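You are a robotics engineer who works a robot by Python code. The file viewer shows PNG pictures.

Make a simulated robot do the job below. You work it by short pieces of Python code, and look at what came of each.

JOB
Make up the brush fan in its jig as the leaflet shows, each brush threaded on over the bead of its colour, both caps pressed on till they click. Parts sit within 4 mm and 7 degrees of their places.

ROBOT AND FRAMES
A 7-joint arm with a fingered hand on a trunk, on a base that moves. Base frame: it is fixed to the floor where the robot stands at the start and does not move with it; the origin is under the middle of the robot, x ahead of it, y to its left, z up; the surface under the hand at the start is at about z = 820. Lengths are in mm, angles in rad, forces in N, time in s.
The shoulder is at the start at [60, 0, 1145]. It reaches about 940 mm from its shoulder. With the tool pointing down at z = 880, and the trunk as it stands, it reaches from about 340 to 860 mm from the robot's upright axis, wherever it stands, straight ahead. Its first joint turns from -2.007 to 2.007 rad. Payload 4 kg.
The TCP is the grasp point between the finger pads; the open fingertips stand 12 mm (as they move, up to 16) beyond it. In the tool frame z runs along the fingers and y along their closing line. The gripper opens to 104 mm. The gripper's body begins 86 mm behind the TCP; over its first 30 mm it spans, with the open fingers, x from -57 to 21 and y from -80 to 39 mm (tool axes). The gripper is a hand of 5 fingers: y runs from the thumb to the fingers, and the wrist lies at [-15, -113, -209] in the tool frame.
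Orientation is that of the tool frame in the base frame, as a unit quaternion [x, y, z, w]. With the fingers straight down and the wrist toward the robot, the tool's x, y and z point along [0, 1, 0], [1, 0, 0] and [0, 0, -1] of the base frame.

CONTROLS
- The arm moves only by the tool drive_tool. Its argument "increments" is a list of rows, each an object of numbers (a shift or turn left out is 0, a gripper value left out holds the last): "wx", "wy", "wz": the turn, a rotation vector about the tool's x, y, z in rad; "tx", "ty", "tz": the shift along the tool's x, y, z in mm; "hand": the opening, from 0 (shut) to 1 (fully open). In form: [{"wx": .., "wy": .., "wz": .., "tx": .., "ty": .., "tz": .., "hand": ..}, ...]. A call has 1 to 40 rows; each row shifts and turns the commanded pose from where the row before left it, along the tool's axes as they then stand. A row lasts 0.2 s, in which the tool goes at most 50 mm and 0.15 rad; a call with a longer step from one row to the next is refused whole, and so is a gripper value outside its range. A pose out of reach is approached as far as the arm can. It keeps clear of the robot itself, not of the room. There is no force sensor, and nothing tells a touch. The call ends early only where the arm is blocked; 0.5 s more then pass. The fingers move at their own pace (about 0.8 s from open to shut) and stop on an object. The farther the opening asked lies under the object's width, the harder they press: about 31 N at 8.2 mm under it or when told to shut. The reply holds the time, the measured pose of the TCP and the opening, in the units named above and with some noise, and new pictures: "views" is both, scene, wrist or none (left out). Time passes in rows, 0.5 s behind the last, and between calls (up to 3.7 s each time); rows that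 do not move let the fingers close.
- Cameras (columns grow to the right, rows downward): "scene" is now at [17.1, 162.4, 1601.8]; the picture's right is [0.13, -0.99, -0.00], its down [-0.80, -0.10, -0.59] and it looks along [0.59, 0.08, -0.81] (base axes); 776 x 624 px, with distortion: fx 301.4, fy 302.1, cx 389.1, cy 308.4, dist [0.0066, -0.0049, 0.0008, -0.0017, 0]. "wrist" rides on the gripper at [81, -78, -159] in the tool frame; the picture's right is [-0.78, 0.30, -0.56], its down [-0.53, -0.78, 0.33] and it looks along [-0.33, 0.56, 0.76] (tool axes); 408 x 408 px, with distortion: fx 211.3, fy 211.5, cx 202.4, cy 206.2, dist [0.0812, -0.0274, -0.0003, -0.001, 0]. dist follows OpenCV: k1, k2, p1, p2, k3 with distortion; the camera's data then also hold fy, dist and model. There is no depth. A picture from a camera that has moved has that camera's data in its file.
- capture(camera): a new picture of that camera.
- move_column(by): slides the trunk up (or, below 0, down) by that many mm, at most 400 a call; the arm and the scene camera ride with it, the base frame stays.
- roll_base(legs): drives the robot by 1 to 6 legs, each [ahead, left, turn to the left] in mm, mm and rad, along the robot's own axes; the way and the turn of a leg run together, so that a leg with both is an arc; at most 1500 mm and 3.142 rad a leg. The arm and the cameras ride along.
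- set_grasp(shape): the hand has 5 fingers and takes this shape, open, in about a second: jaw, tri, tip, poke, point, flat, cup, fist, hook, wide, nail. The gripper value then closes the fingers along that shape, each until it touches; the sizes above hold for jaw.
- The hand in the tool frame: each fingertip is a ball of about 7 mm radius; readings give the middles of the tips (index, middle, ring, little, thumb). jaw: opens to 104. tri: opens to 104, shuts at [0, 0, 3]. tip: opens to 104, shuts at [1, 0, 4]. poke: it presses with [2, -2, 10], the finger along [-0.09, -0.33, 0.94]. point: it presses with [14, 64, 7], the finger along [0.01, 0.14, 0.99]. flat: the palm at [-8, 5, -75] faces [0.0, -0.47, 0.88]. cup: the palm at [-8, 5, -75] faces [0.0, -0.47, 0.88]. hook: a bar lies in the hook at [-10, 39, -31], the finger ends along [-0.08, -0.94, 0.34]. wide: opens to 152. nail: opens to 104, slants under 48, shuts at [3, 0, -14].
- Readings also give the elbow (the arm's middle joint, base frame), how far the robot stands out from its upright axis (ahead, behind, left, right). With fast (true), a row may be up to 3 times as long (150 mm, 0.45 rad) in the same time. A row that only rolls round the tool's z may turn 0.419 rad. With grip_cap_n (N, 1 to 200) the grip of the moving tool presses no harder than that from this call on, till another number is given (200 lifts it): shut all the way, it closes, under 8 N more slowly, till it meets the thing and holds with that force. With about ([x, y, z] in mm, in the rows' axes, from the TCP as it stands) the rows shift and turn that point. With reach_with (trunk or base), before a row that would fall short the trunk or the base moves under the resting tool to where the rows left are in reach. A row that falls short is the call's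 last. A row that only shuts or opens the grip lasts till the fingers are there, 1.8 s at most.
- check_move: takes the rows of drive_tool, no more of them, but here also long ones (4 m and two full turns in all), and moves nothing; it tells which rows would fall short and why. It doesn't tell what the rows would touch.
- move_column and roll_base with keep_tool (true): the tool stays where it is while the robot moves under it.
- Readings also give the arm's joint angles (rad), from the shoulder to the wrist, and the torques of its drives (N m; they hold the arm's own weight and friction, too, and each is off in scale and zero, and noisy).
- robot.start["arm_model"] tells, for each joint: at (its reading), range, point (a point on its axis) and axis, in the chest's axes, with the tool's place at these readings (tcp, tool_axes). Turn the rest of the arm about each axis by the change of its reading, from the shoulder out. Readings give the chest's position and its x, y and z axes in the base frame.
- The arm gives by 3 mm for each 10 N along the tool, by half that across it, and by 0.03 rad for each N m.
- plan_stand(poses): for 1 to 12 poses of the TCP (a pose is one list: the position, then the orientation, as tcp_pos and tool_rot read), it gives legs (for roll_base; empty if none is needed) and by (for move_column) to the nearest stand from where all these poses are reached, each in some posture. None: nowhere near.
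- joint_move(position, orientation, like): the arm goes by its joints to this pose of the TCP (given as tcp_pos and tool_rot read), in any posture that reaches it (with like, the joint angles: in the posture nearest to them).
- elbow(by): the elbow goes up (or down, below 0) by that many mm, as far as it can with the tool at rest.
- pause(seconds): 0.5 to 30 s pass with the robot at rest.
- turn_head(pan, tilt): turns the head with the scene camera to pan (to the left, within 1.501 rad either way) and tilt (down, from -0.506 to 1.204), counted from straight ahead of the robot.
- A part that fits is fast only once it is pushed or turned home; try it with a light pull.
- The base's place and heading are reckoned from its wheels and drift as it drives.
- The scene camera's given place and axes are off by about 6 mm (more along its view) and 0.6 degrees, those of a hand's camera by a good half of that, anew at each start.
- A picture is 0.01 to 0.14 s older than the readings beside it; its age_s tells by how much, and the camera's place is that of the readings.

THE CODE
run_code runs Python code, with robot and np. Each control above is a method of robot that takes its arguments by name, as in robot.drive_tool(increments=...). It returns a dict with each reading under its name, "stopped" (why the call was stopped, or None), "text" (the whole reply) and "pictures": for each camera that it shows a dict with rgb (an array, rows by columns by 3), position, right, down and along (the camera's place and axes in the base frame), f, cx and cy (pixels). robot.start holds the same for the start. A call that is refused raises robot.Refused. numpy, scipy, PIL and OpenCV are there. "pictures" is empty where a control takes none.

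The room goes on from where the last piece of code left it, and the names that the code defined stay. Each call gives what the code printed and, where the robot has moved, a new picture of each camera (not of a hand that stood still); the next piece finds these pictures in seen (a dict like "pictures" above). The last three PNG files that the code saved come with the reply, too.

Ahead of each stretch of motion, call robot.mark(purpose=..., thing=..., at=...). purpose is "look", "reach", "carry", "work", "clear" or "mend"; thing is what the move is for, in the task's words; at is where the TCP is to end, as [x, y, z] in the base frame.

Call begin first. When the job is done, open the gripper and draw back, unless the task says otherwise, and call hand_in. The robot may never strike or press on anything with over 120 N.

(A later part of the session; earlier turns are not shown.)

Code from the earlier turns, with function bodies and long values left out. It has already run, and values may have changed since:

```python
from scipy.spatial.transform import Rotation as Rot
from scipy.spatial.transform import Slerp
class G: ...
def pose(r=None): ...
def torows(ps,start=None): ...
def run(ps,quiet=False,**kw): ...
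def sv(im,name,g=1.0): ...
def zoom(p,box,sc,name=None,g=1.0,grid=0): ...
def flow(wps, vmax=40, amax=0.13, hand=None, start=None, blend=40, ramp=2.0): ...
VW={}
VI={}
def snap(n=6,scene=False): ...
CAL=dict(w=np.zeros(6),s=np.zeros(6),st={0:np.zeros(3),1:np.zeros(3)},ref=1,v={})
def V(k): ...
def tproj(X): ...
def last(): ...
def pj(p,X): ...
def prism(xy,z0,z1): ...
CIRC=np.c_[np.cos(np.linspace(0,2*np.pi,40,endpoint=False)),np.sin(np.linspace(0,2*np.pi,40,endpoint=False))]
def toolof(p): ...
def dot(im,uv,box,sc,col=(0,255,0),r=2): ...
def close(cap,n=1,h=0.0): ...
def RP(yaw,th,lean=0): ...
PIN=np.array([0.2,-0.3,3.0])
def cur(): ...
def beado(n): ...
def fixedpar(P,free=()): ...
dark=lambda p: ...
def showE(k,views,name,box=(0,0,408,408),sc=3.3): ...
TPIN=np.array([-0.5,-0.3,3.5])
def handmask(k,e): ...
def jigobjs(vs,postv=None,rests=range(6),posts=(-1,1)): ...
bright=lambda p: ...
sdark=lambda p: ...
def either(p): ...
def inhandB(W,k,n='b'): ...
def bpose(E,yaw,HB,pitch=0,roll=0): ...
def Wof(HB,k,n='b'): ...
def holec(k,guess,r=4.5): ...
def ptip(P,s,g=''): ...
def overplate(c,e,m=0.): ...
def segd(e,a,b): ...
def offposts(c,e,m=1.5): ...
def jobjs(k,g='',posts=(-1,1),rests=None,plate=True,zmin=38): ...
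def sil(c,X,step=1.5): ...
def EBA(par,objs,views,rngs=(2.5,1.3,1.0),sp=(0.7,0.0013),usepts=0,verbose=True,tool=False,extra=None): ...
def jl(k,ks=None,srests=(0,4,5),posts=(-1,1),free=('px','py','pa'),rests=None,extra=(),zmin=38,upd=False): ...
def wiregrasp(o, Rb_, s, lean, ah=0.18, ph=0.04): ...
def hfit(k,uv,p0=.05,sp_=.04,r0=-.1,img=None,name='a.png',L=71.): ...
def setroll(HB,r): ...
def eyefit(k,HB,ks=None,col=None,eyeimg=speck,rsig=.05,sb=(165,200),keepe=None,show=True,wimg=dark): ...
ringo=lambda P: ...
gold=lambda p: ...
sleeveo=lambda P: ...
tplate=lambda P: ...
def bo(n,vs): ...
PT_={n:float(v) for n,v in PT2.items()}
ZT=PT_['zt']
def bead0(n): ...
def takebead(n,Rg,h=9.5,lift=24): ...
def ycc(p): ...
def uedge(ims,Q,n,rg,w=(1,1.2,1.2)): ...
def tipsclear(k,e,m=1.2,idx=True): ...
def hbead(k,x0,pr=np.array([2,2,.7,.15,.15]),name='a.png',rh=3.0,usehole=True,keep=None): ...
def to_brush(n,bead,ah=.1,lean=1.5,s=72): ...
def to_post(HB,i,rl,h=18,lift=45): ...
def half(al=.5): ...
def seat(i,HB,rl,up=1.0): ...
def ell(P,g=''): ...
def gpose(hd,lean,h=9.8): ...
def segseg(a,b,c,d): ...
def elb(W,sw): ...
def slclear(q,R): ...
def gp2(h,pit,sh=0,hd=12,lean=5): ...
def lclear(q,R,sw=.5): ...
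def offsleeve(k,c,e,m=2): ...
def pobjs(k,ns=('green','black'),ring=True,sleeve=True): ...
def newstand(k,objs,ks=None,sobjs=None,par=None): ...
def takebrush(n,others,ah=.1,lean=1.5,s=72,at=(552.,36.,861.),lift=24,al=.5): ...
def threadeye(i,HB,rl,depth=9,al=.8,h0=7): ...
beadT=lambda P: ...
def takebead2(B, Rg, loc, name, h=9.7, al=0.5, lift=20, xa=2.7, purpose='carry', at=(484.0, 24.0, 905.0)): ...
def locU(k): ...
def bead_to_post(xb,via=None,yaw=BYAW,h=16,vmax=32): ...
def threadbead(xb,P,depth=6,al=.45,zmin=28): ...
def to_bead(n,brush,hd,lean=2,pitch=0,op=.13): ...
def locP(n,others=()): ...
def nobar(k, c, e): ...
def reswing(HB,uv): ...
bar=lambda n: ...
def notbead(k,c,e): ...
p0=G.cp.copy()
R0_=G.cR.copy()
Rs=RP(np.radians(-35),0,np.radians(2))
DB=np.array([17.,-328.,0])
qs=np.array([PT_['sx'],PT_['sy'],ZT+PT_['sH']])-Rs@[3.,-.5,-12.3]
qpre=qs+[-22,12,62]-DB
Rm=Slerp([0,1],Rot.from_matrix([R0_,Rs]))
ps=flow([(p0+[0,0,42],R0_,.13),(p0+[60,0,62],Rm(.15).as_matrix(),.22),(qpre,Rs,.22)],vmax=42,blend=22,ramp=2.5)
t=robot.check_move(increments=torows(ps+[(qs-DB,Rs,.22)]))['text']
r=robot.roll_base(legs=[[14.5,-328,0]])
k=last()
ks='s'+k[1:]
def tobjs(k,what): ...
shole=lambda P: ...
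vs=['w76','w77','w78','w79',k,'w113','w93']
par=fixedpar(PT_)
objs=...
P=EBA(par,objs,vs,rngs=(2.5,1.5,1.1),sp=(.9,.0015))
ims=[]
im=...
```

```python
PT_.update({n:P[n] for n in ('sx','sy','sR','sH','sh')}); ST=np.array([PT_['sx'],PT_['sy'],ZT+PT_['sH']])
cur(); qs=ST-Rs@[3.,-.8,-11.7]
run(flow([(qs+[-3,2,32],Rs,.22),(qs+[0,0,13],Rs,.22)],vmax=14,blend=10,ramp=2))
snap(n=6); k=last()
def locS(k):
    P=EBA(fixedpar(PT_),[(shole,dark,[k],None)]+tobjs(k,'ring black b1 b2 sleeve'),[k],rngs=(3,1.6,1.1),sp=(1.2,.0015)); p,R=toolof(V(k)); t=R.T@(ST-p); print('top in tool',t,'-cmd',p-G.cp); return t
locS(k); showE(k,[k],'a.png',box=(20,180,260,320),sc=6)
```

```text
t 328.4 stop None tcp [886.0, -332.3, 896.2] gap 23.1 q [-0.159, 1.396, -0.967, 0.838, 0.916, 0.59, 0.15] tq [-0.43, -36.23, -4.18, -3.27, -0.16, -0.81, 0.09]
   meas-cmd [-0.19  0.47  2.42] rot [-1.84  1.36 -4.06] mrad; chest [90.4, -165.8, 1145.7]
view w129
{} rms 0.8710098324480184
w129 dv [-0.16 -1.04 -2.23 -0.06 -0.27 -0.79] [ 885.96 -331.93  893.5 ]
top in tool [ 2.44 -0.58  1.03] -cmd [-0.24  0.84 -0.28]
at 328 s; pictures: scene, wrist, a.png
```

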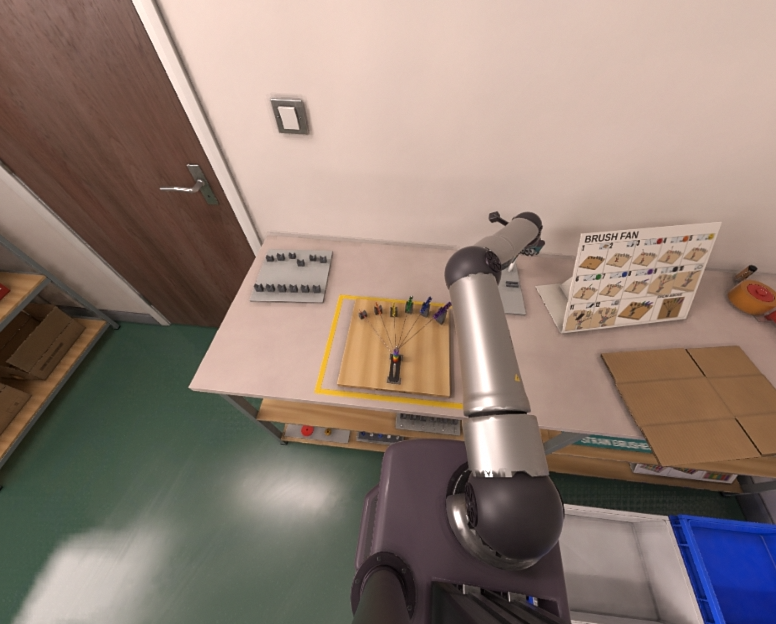

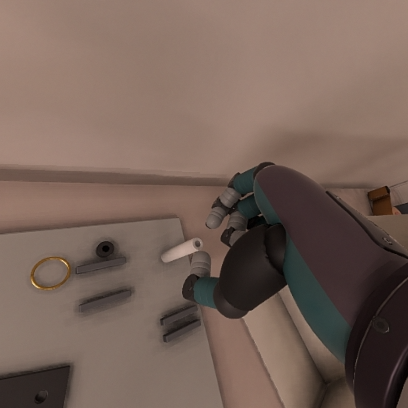

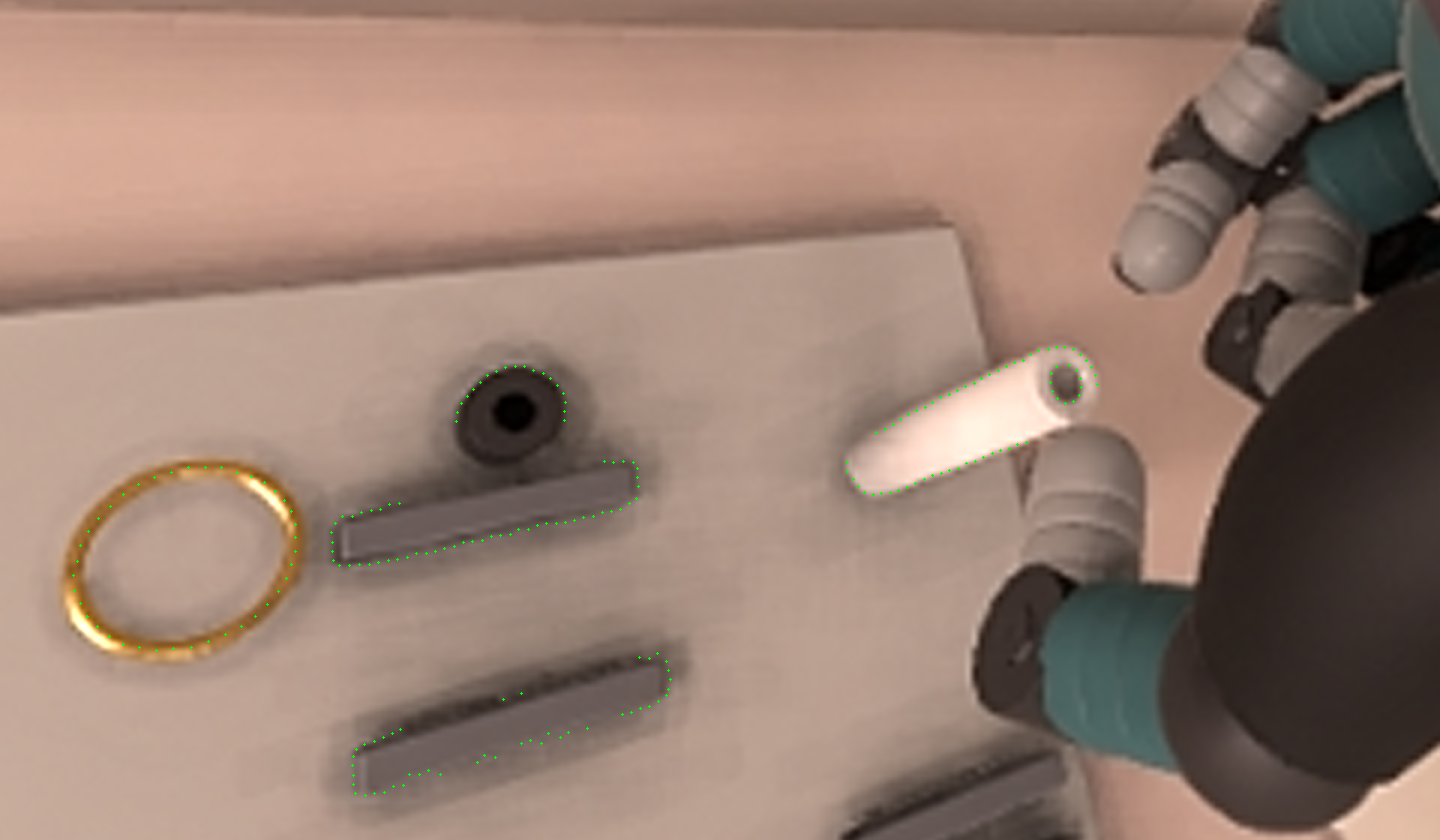

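```python
def locS(k):
    P=EBA(fixedpar(PT_),[(shole,dark,[k],None)]+tobjs(k,'ring black sleeve'),[k],rngs=(3,1.6,1.1),sp=(1.2,.0015)); p,R=toolof(V(k)); t=R.T@(ST-p); print('top in tool',t,'-cmd',p-G.cp); return t
locS(k); half(.7)
run(flow([(qs,Rs,.22)],vmax=5,ramp=1.5)); snap(n=6); k=last(); t=locS(k); zoom(VW[k],(150,195,245,285),11,'a.png',1.3,10)
if abs(t[0]-3)<.9 and abs(t[1]+.8)<1.5 and abs(t[2]+11.6)<1.3:
    close(4); snap(n=4); k1=last()
    robot.mark(purpose='carry',thing='white sleeve',at=[430.,22.,905.])
    run(flow([(G.cp+[0,0,16],None)],vmax=7,ramp=1.5)); print(G.last['fingertips'][::4]); snap(n=8,scene=True); k=last()
    sv(np.hstack([zoom(VW[q],(150,195,245,285),8.4,None,1.3,10) for q in (k1,k)]),'b.png')
```

```text
{} rms 0.5548029126545116
w129 dv [-0.14 -0.99 -2.12 -0.1   0.37 -0.57] [ 885.9  -331.87  893.61]
top in tool [ 2.43 -0.51  1.14] -cmd [-0.29  0.89 -0.17]
t 329.7 stop None tcp [887.0, -332.8, 880.4] gap 23.1 q [-0.152, 1.419, -0.96, 0.826, 0.916, 0.574, 0.159] tq [-0.55, -35.2, -3.99, -3.71, -0.1, -0.93, 0.09]
   meas-cmd [ 0.81 -0.03 -0.38] rot [-1.82  1.33 -5.83] mrad; chest [90.4, -165.9, 1145.7]
view w130
{} rms 0.6031806850018108
w130 dv [ 0.48 -0.03 -1.85  0.25 -0.14 -0.72] [ 886.45 -331.94  880.77]
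top in tool [  2.14  -0.55 -11.71] -cmd [ 0.26  0.83 -0.01]
t 331.2 stop None tcp [887.1, -332.7, 880.9] gap 5.8 q [-0.154, 1.419, -0.96, 0.826, 0.916, 0.574, 0.159] tq [-0.24, -34.74, -3.72, -3.2, -0.08, -0.57, 0.01]
   meas-cmd [0.91 0.07 0.12] rot [-1.84  1.36 -4.06] mrad; chest [90.2, -165.9, 1145.7]
[[4.8, 8.6, -13.3], [-9.2, -2.9, -50.4], [-24.8, -6.6, -58.8], [-35.8, -7.3, -65.2], [3.1, -13.1, -16.1]]
view w131
t 332.6 stop None tcp [886.7, -333.8, 897.6] gap 0.1 q [-0.157, 1.389, -0.96, 0.841, 0.908, 0.588, 0.15] tq [0.4, -34.83, -4.25, -3.77, -0.11, -0.76, 0.08]
   meas-cmd [ 0.51 -1.03  0.82] rot [-1.84  1.36 -4.06] mrad; chest [90.4, -165.9, 1145.7]
[[4.0, 5.2, -13.8], [2.2, -7.5, -15.8]]
view w132
at 333 s; pictures: scene, wrist, a.png, b.png
```

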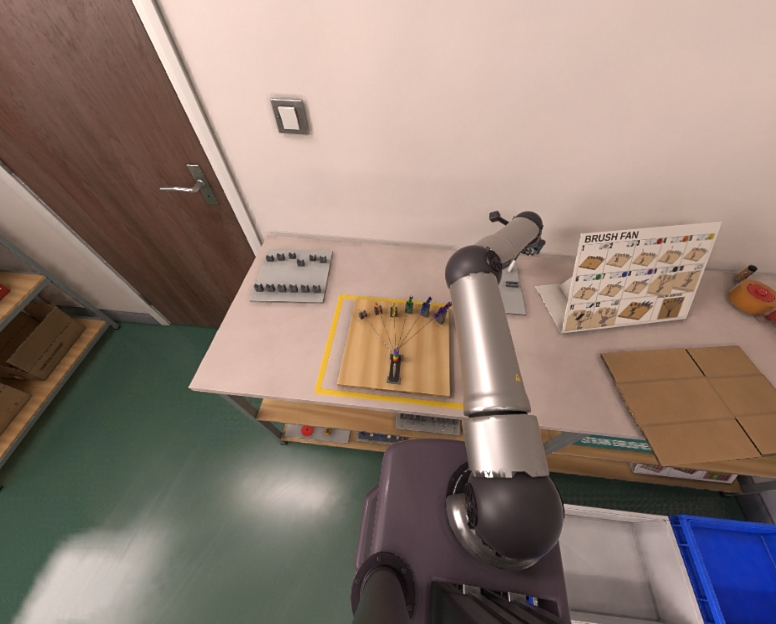

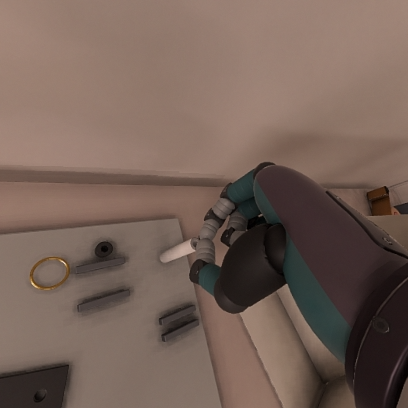

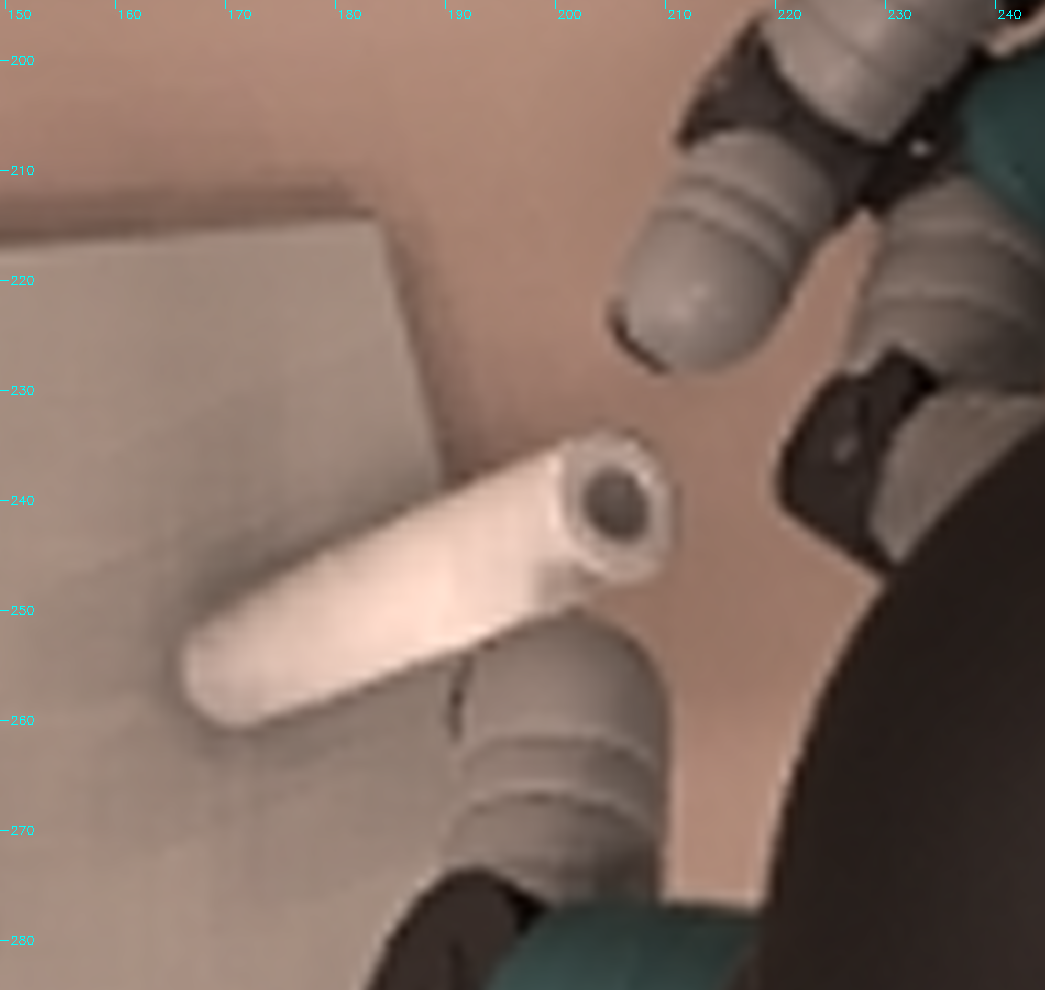

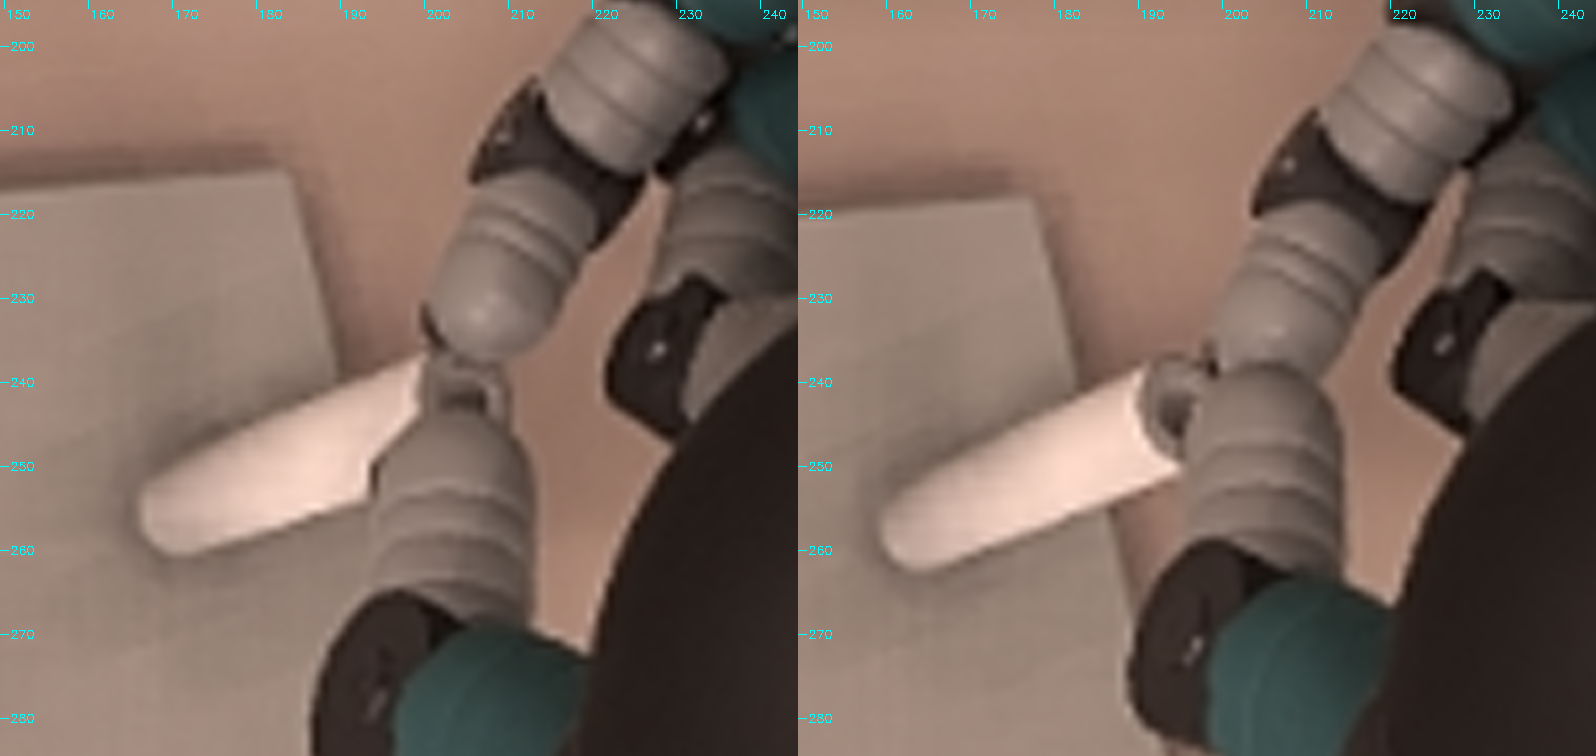

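```python
for q in ['w%d'%i for i in list(range(5,20))+list(range(32,38))]:
    r=VI[q]['r']; print(q,r['shape'],r['finger_gap'],r['tcp_pos'],[r['fingertips'][j] for j in (0,1,2,4)])
print(PIN,TPIN)
k=last(); par=fixedpar(PT_); par.update(sx=(PT_['sx'],2),sy=(PT_['sy'],2))
P=EBA(par,tobjs(k,'plate ring black sleeve'),[k],rngs=(3,1.6,1.1),sp=(1.2,.0015)); 
sv(np.hstack([zoom(VW[q],(130,170,270,310),5.7,None,1.3,10) for q in ('w9','w10')]),'a.png')
```

```text
w5 tip 28.5 [765.7, -303.2, 935.0] [[-0.2, 22.8, 3.7], [-8.3, -4.0, -47.3], [-25.3, -6.7, -56.7], [0.5, -23.7, 2.6]]
w6 tip 28.5 [770.3, -305.1, 902.5] [[-0.2, 22.8, 3.7], [-8.3, -4.0, -47.3], [-25.3, -6.7, -56.7], [0.5, -23.7, 2.6]]
w7 tip 0.1 [768.2, -304.3, 901.5] [[1.4, 0.0, 1.8], [-9.3, -2.7, -58.3], [-25.6, -6.1, -64.6], [-5.0, -1.8, 0.6]]
w8 tip 70.8 [796.2, -303.4, 930.0] [[0.1, 42.0, 4.1], [-8.7, -3.4, -47.0], [-24.2, -6.9, -55.8], [-0.5, -43.4, 3.6]]
w9 tip 70.8 [798.2, -302.1, 900.8] [[0.1, 42.0, 4.1], [-8.7, -3.4, -47.0], [-24.2, -6.9, -55.8], [-0.5, -43.4, 3.6]]
w10 tip 49.0 [798.2, -302.0, 900.9] [[-0.8, 30.3, 4.0], [-9.2, -4.0, -53.4], [-24.7, -6.9, -60.8], [0.2, -35.0, 3.1]]
w11 tip 48.7 [699.7, -265.7, 1004.8] [[-0.8, 30.3, 4.0], [-8.5, -2.3, -59.4], [-25.0, -4.9, -64.1], [0.2, -35.0, 3.1]]
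w12 tip 48.4 [736.2, -111.0, 1005.0] [[-0.8, 30.3, 4.0], [-8.5, -2.3, -59.4], [-25.0, -4.9, -64.1], [0.2, -35.0, 3.1]]
w13 tip 48.1 [458.9, 20.0, 967.4] [[-0.8, 30.3, 4.0], [-8.5, -2.3, -59.4], [-25.0, -4.9, -64.1], [0.2, -35.0, 3.1]]
w14 tip 48.1 [455.8, 23.8, 921.5] [[-0.8, 30.3, 4.0], [-8.5, -2.3, -59.4], [-25.0, -4.9, -64.1], [0.2, -35.0, 3.1]]
w15 tip 48.0 [458.3, 24.4, 913.5] [[0.5, 28.9, 4.1], [-8.5, -2.3, -59.4], [-25.0, -4.9, -64.1], [0.2, -35.0, 3.1]]
w16 tip 48.0 [456.2, 23.6, 911.9] [[0.5, 28.9, 4.1], [-8.5, -2.3, -59.4], [-25.0, -4.9, -64.1], [0.2, -35.0, 3.1]]
w17 tip 36.5 [458.8, 26.1, 911.1] [[0.9, 17.9, 2.3], [-8.5, -2.3, -59.4], [-25.0, -4.9, -64.1], [-0.1, -24.2, 1.8]]
w18 tip 26.7 [457.4, 40.4, 913.9] [[-0.2, 21.2, 3.3], [-7.5, -4.4, -46.9], [-25.4, -6.4, -55.1], [0.6, -21.8, 2.4]]
w19 tip 26.0 [477.8, 38.7, 966.6] [[0.2, 19.7, 3.7], [-7.5, -4.4, -46.9], [-25.4, -6.4, -55.1], [0.3, -20.9, 2.9]]
w32 nail 22.6 [492.4, 47.1, 970.2] [[3.4, 18.6, -13.9], [-7.8, -4.4, -48.2], [-24.9, -7.0, -55.0], [3.3, -20.0, -14.9]]
w33 tri 18.1 [697.1, 390.5, 934.0] [[7.8, 14.8, 4.2], [-8.9, 14.8, 2.9], [-23.7, -6.9, -55.5], [-0.6, -15.8, 3.4]]
w34 tri 18.2 [722.2, 473.8, 885.4] [[7.8, 14.8, 4.2], [-8.9, 14.8, 2.9], [-23.7, -6.9, -55.5], [-0.6, -15.8, 3.4]]
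w35 tri 12.8 [723.3, 471.9, 851.9] [[7.3, 14.4, 4.6], [-9.1, 14.6, 4.8], [-24.9, -7.6, -55.3], [0.0, -14.9, 3.3]]
w36 tri 0.0 [723.1, 472.8, 849.5] [[8.6, 3.5, 4.3], [-8.0, 3.0, 3.9], [-25.4, -6.6, -58.9], [0.3, -6.1, 2.9]]
w37 tri 0.0 [723.1, 472.8, 849.5] [[8.6, 3.5, 4.3], [-8.0, 3.0, 3.9], [-25.4, -6.6, -58.9], [0.3, -6.1, 2.9]]
[ 0.2 -0.3  3. ] [-0.5 -0.3  3.5]
{'sx': 886.198, 'sy': -330.566} rms 0.8467823136991053
w132 dv [ 1.27  0.81  1.56  0.29 -0.51 -2.69] [ 884.49 -331.61  899.73]
at 333 s; pictures: a.png
```

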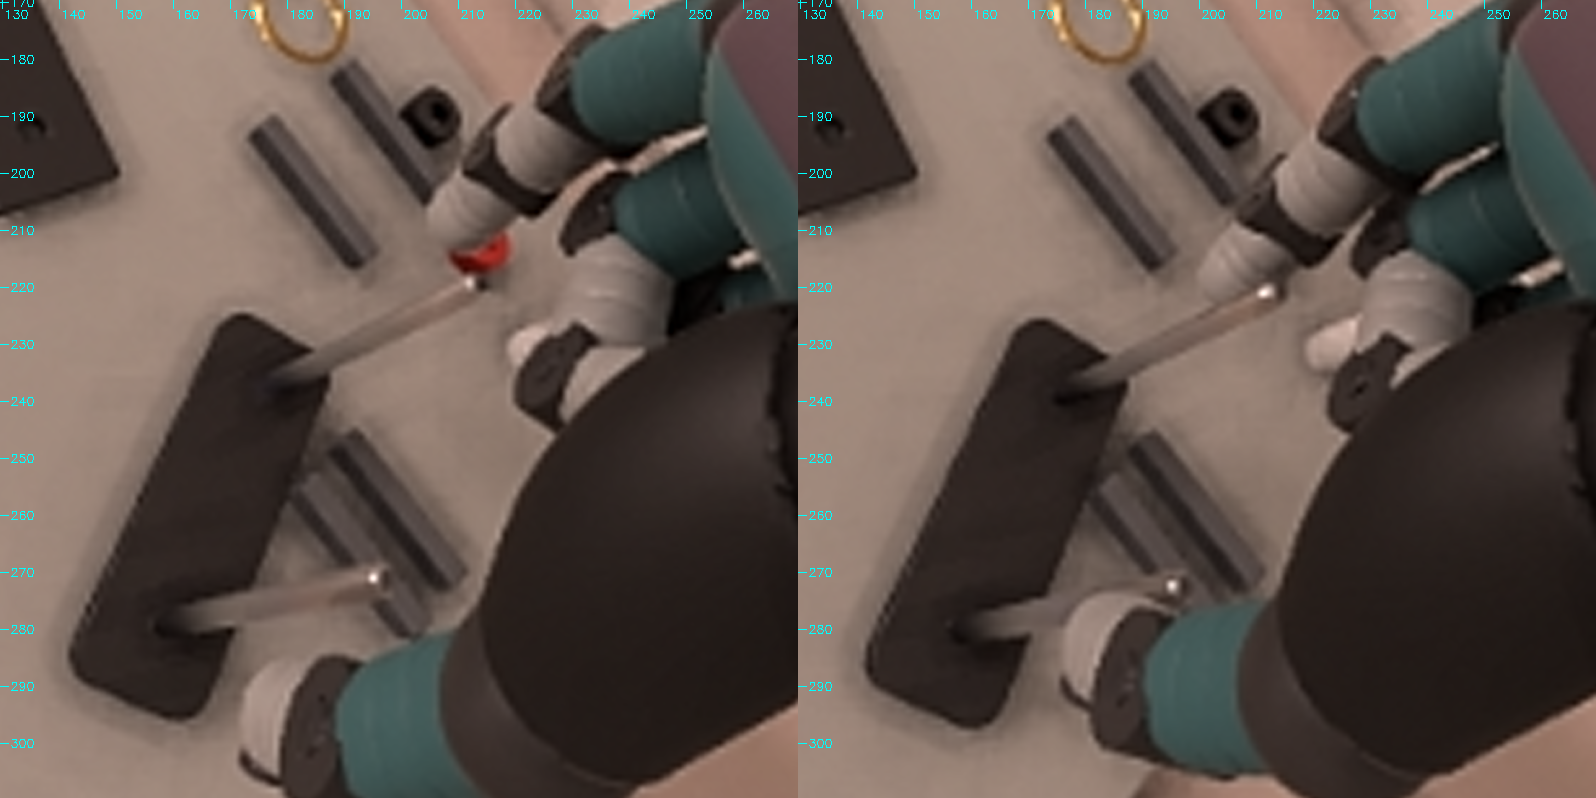

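```python
snap(n=8,scene=True); k=last(); VI[k]['mask']=[((205,232),(205,260),10)]
P=EBA(fixedpar(PT_),tobjs(k,'plate ring black'),[k],rngs=(3,1.6,1.1),sp=(1.2,.0015))
box=(140,215,220,275); im=zoom(VW[k],box,14,None,1.3,10); dot(im,pj(V(k),np.r_[sleeveo(PT_)[::2],shole(PT_)[::2]]),box,14,r=2); sv(im,'a.png'); showE(k,[k],'b.png',box=(0,180,240,408),sc=5)
```

```text
view w133
{} rms 0.9190090139330924
w133 dv [ 1.36  0.84  1.58  0.13 -0.12 -2.75] [ 884.52 -331.6   899.76]
at 333 s; pictures: a.png, b.png
```

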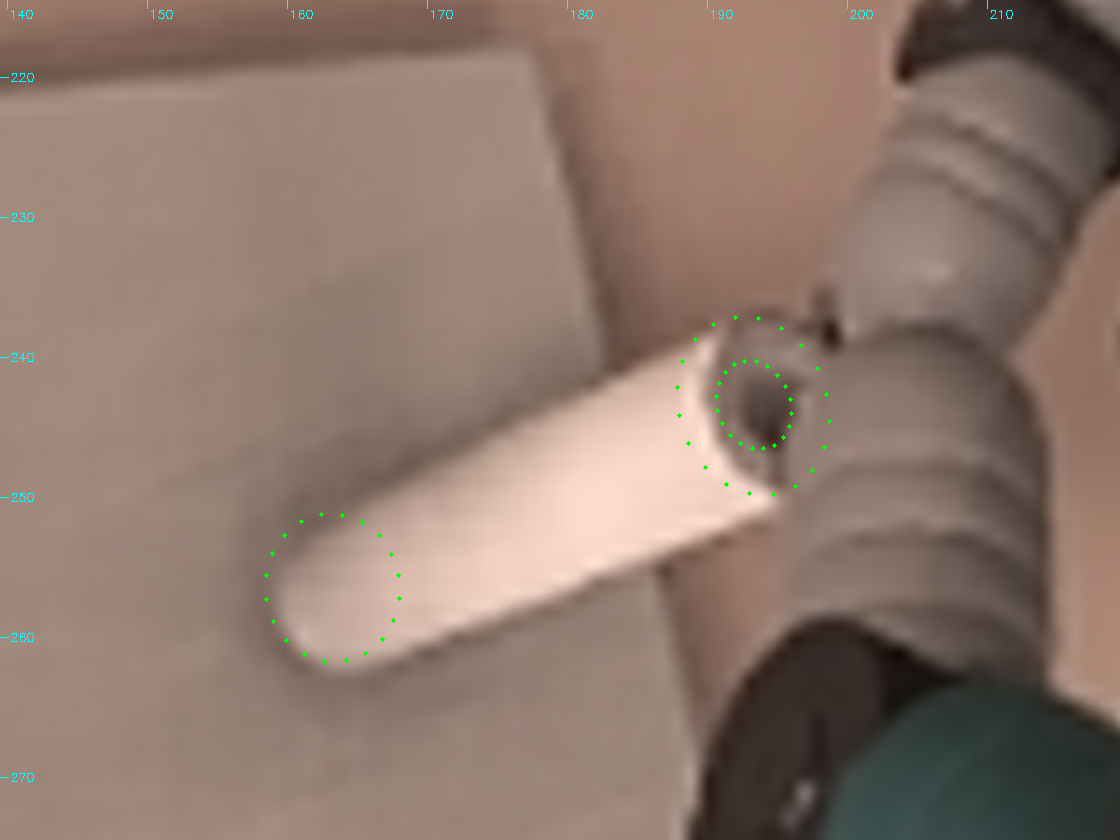

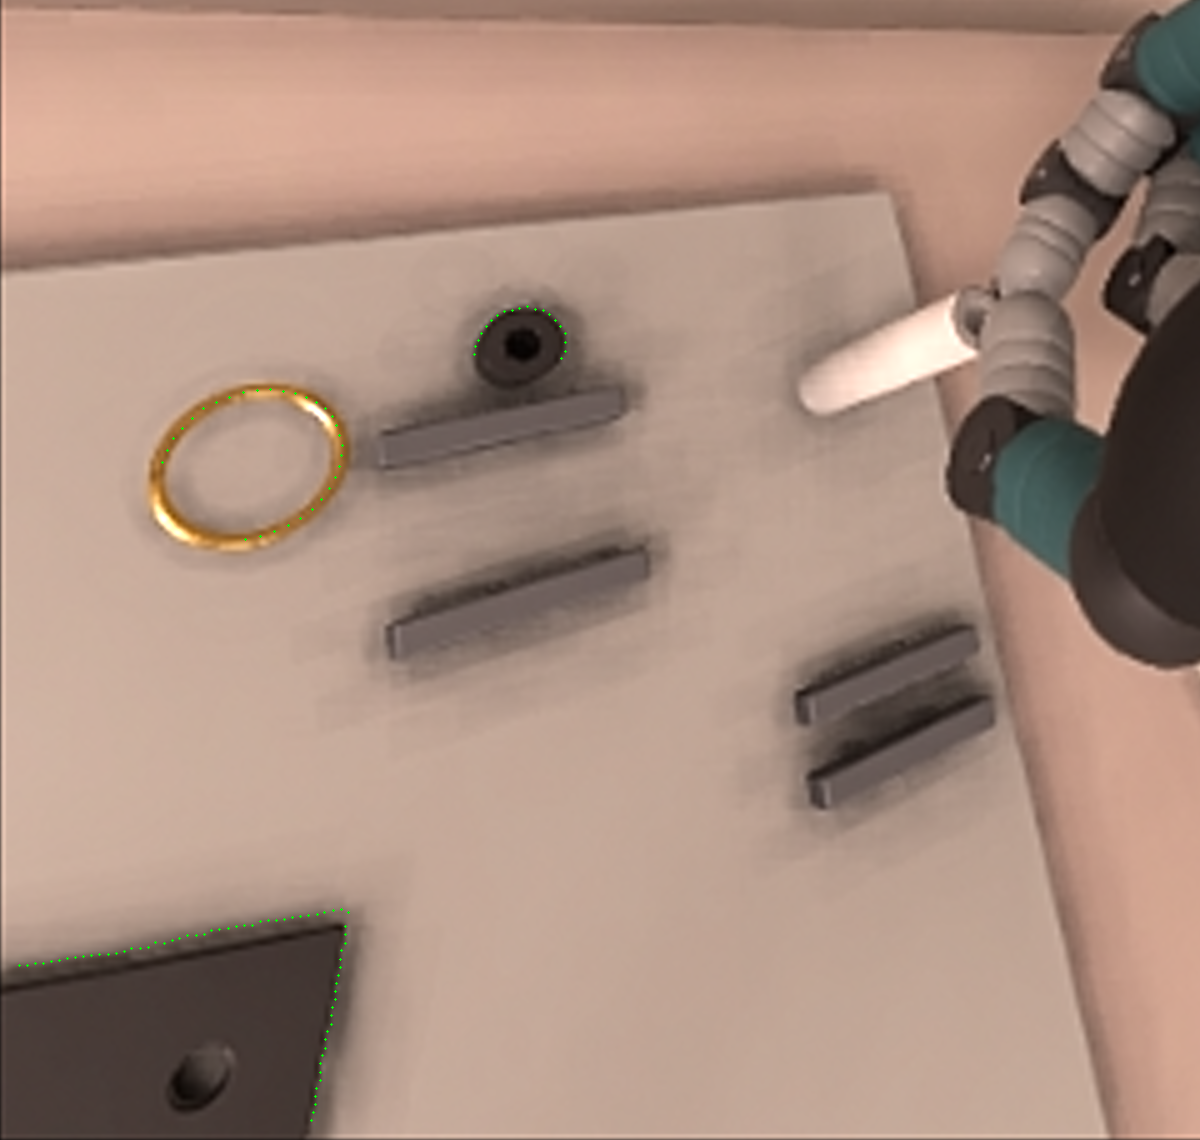

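```python
CAL['v'].pop(k); P=EBA(fixedpar(PT_),tobjs(k,'ring black sleeve'),[k],rngs=(2,1.4,1.1),sp=(1.2,.0015)); half(.6)
TG=np.array([-.5,1.,-15.]); qs=ST-Rs@TG; print(qs)
robot.mark(purpose='mend',thing='white sleeve',at=[float(v) for v in qs])
run(flow([(qs+[0,0,42],Rs,.15)],vmax=12,ramp=1.5),quiet=True)
r=robot.set_grasp(shape='tri'); G.last=r; G.hand=1.; print(r['fingertips'])
run([(G.cp,Rs,.3)]+flow([(qs+[0,0,14],Rs,.3)],vmax=9,ramp=1.5)); print(G.last['fingertips'])
snap(n=6); k=last(); VI[k]['mask']=[((190,225),(215,205),12),((183,265),(190,285),14)]
par=fixedpar(PT_); par.update(sx=(PT_['sx'],1),sy=(PT_['sy'],1))
P=EBA(par,[(shole,dark,[k],None)]+tobjs(k,'ring black sleeve'),[k],rngs=(3,1.6,1.1),sp=(1.2,.0015)); p,R=toolof(V(k)); print(R.T@(np.array([P['sx'],P['sy'],ST[2]])-p),p-G.cp)
showE(k,[k],'a.png',box=(20,180,260,320),sc=6)
```

```text
{} rms 0.6326580003446172
w133 dv [ 2.12 -0.01 -2.79 -0.14 -0.97 -0.85] [ 885.62 -332.45  895.44]
[ 886.82 -328.94  877.42]
[[8.2, 57.8, 2.7], [-9.3, 54.8, 4.8], [-24.5, -7.3, -55.7], [-36.0, -8.7, -62.1], [1.4, -58.5, 1.9]]
t 337.9 stop None tcp [887.5, -329.2, 893.8] gap 31.1 q [-0.159, 1.395, -0.956, 0.843, 0.92, 0.576, 0.138] tq [-0.52, -35.12, -4.13, -3.81, -0.13, -0.92, 0.1]
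   meas-cmd [ 0.68 -0.26  2.38] rot [ 0.81 -3.86  4.98] mrad; chest [90.3, -165.9, 1145.4]
[[9.2, 22.2, 4.2], [-9.1, 22.6, 4.4], [-24.5, -7.3, -55.7], [-36.0, -7.8, -61.1], [0.0, -23.5, 3.2]]
view w134
{'sx': 886.911, 'sy': -329.385} rms 0.5838840296147756
w134 dv [-0.63 -0.56 -1.3   0.07  0.11 -0.24] [ 887.19 -329.71  891.62]
[ 0.11 -0.38 -0.84] [ 0.37 -0.77  0.2 ]
at 338 s; pictures: scene, wrist, a.png
```

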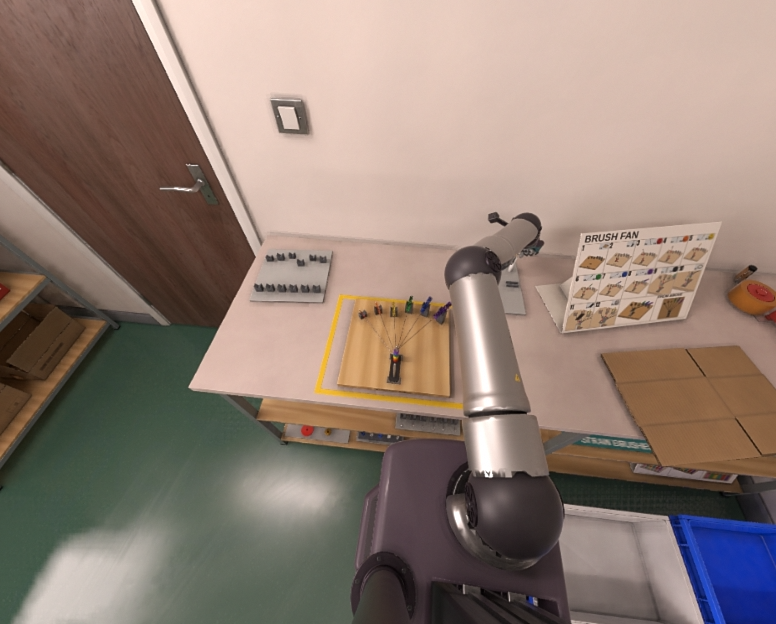

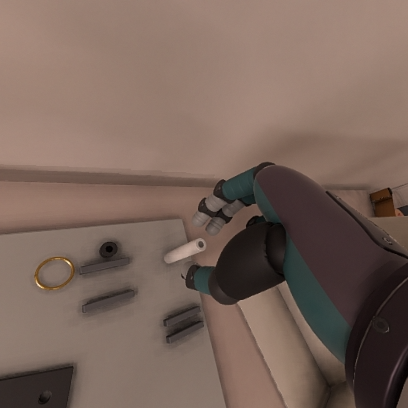

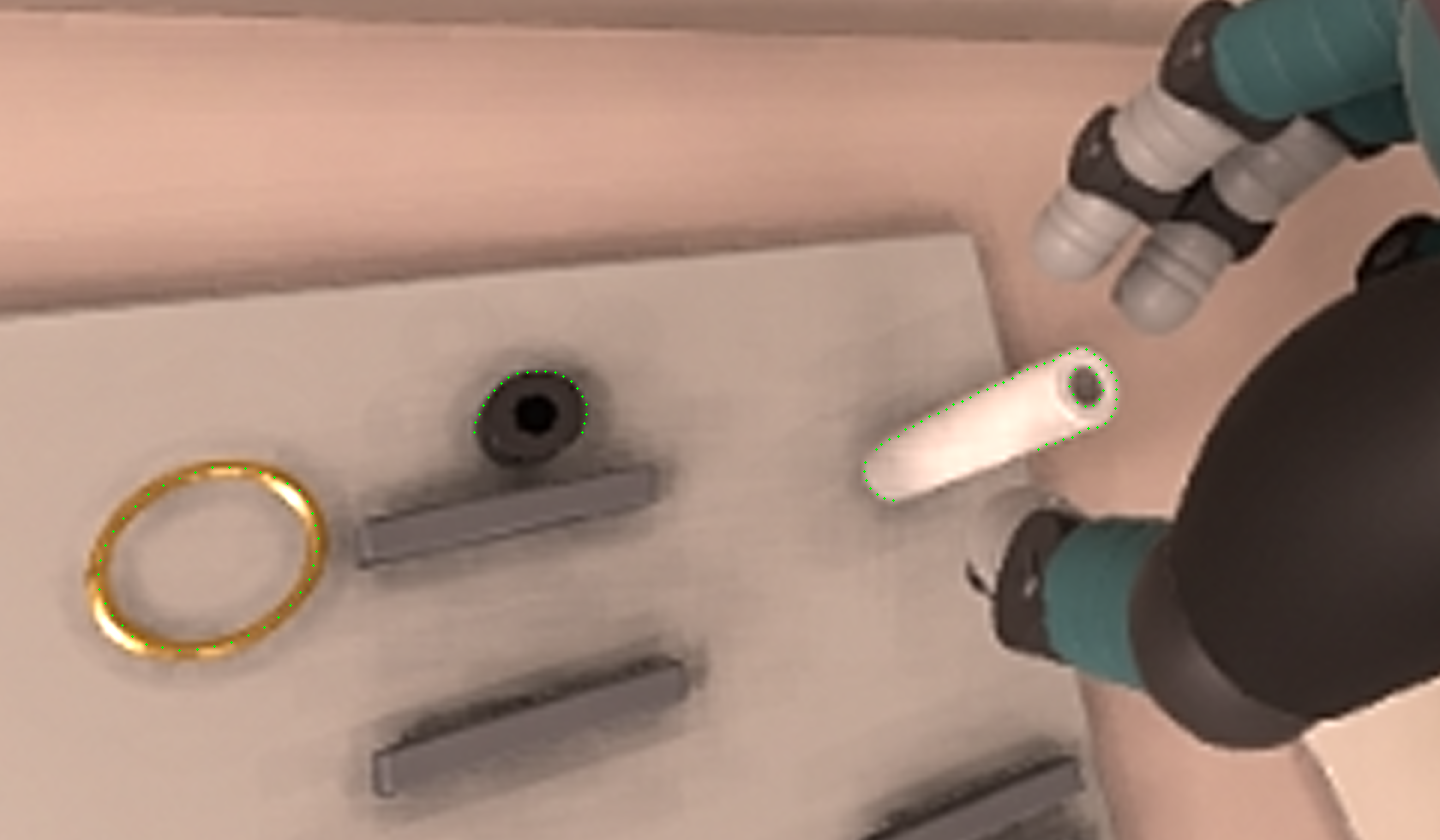

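```python
PT_.update(sx=P['sx'],sy=P['sy']); ST=np.array([PT_['sx'],PT_['sy'],ZT+PT_['sH']]); half(.7)
qs=ST-[0,0,19]-Rs@[0.,2.1,3.8]
run(flow([(qs,Rs,.3)],vmax=5,ramp=1.5),quiet=True); close(5); snap(n=4); k1=last()
robot.mark(purpose='carry',thing='white sleeve',at=[430.,22.,900.])
run(flow([(G.cp+[0,0,16],None)],vmax=7,ramp=1.5)); print(G.last['fingertips']); snap(n=8,scene=True); k=last()
sv(np.hstack([zoom(VW[q],(150,195,245,285),8.4,None,1.3,10) for q in (k1,k)]),'b.png')
```

```text
t 341.1 stop None tcp [885.3, -329.1, 879.7] gap 2.3 q [-0.164, 1.419, -0.958, 0.838, 0.913, 0.569, 0.162] tq [-0.38, -35.32, -3.86, -3.26, -0.05, -0.63, 0.02]
   meas-cmd [ 0.22 -0.99  2.53] rot [-0.99  4.06 -4.07] mrad; chest [90.5, -165.9, 1145.4]
[[8.5, 6.0, 3.9], [-8.4, 7.0, 4.4], [-24.9, -6.5, -60.4], [-36.3, -7.9, -65.9], [-0.3, -11.1, 2.9]]
view w135
t 342.4 stop None tcp [887.3, -327.9, 894.7] gap 0.9 q [-0.166, 1.393, -0.963, 0.841, 0.902, 0.59, 0.162] tq [0.27, -36.3, -4.17, -3.8, -0.14, -0.74, 0.1]
   meas-cmd [2.22 0.21 1.53] rot [-1.03  4.08 -1.37] mrad; chest [90.4, -165.9, 1145.4]
[[8.5, 6.0, 3.9], [-8.1, 6.4, 5.5], [-25.5, -6.1, -64.1], [-37.6, -6.6, -69.2], [1.2, -12.3, 2.8]]
view w136
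at 342 s; pictures: scene, wrist, b.png
```

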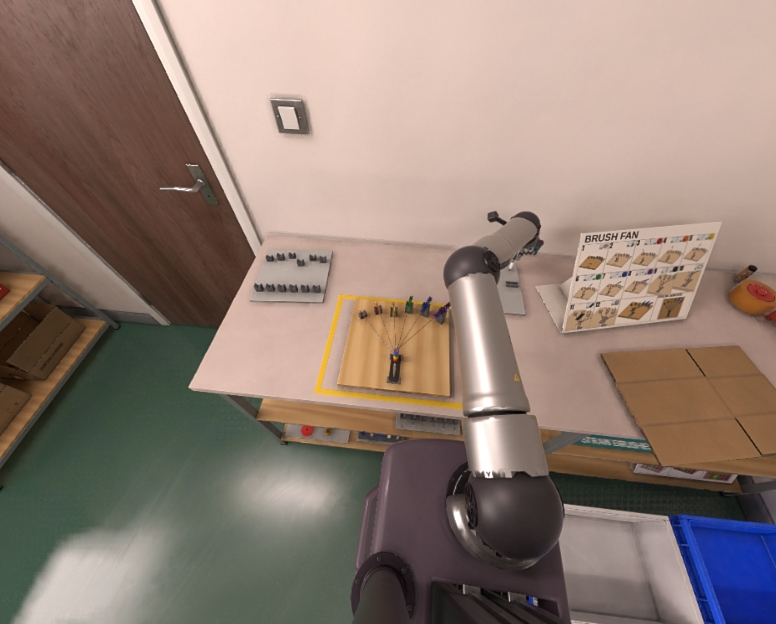

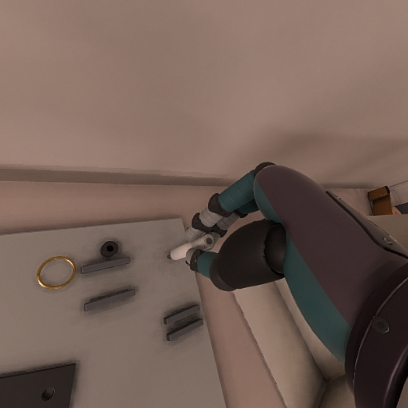

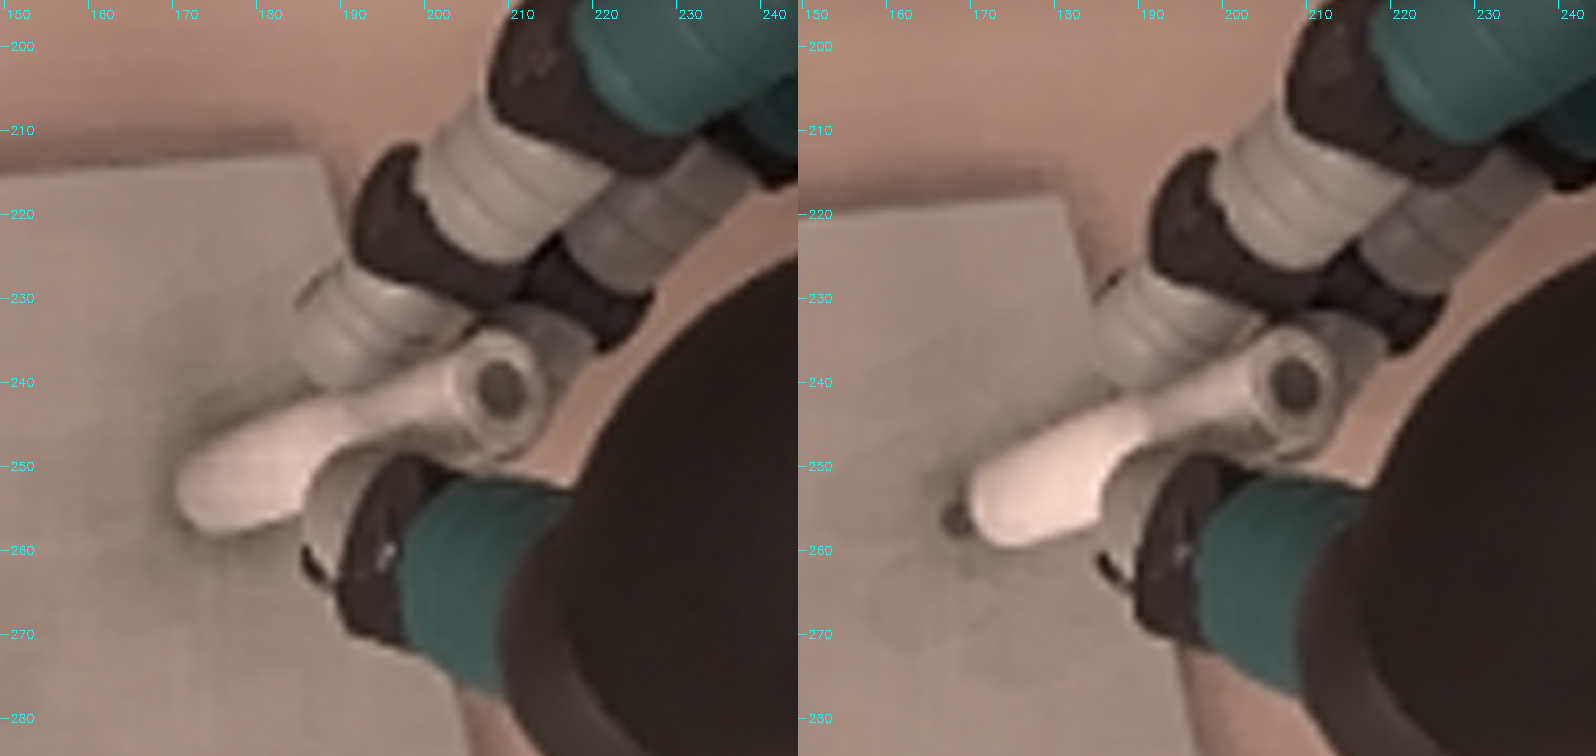

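```python
EBA(fixedpar(PT_),tobjs(k,'ring black'),[k],rngs=(2,1.4,1.1),sp=(1.2,.0015))
run(flow([(G.cp+[0,0,34],None)],vmax=10,ramp=1.5)); print(G.last['fingertips']); snap(n=8,scene=True); k=last()
def slv(P): 
    a=np.array([P['ax'],P['ay'],1.]); a/=np.linalg.norm(a); u=np.cross([0,1,0],a); u/=np.linalg.norm(u); return np.array([P['x'],P['y'],P['z']]),np.c_[u,np.cross(a,u),a]
def slvpts(r,z0,z1):
    def f(P): o,F=slv(P); return prism(CIRC*r,z0,z1)@F.T+o
    return f
def hsleeve(k,x0,sd=(1.5,1.5,1.,.06,.06),name='a.png',pol=bright):
    par={n:(v,s) for n,v,s in zip(['x','y','z','ax','ay'],x0,sd)}; m=VI[k].get('mask'); 
    global handmask; hm=handmask; handmask=lambda k,e:np.ones(len(e),bool)
    try: P=EBA(par,[(slvpts(2.9,0,0),dark,[k],None),(slvpts(5.85,0,63.5),pol,[k],lambda k,c,e:e[:,0]<184.5)],[k],rngs=(2.5,1.5,1.),tool=True)
    finally: handmask=hm
    o,F=slv(P); print('bottom',o+F[:,2]*63.5,{a:round(b,3) for a,b in G.sd.items()})
    box=(160,225,220,270); im=zoom(VW[k],box,20,None,1.3,10); dot(im,tproj(np.r_[slvpts(5.85,0,63.5)(P)[::2],slvpts(2.9,0,0)(P)[::2]]),box,20,r=2)
    for i,j,e,n,w in G.EE: dot(im,e,box,20,(255,0,0),2)
    sv(im,name); return np.array([P[n] for n in ['x','y','z','ax','ay']])
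xs=hsleeve(k,[.3,0,-14,0,-.03]); zoom(VW[k],(120,195,245,300),9,'b.png',1.3,10)
```

```text
{} rms 0.5226261683587783
w136 dv [ 1.43 -0.55 -1.62  0.34 -0.56 -0.4 ] [ 886.62 -328.18  893.66]
t 343.8 stop None tcp [884.4, -328.5, 929.2] gap 0.8 q [-0.178, 1.337, -0.988, 0.86, 0.899, 0.637, 0.148] tq [-0.48, -34.61, -4.29, -3.86, 0.01, -0.75, -0.05]
   meas-cmd [-0.68 -0.39  2.03] rot [-0.99  4.06 -4.07] mrad; chest [90.5, -165.5, 1144.4]
[[8.5, 6.0, 3.9], [-8.1, 6.4, 5.5], [-25.5, -6.1, -64.1], [-37.6, -6.6, -69.2], [1.2, -12.3, 2.8]]
view w137
{'x': 0.366, 'y': 0.611, 'z': -14.341, 'ax': 0.015, 'ay': -0.071} rms 0.455478896208795
bottom [ 1.29 -3.9  48.99] {'x': np.float64(0.353), 'y': np.float64(0.351), 'z': np.float64(0.609), 'ax': np.float64(0.004), 'ay': np.float64(0.004)}
at 344 s; pictures: scene, wrist, a.png, b.png
```

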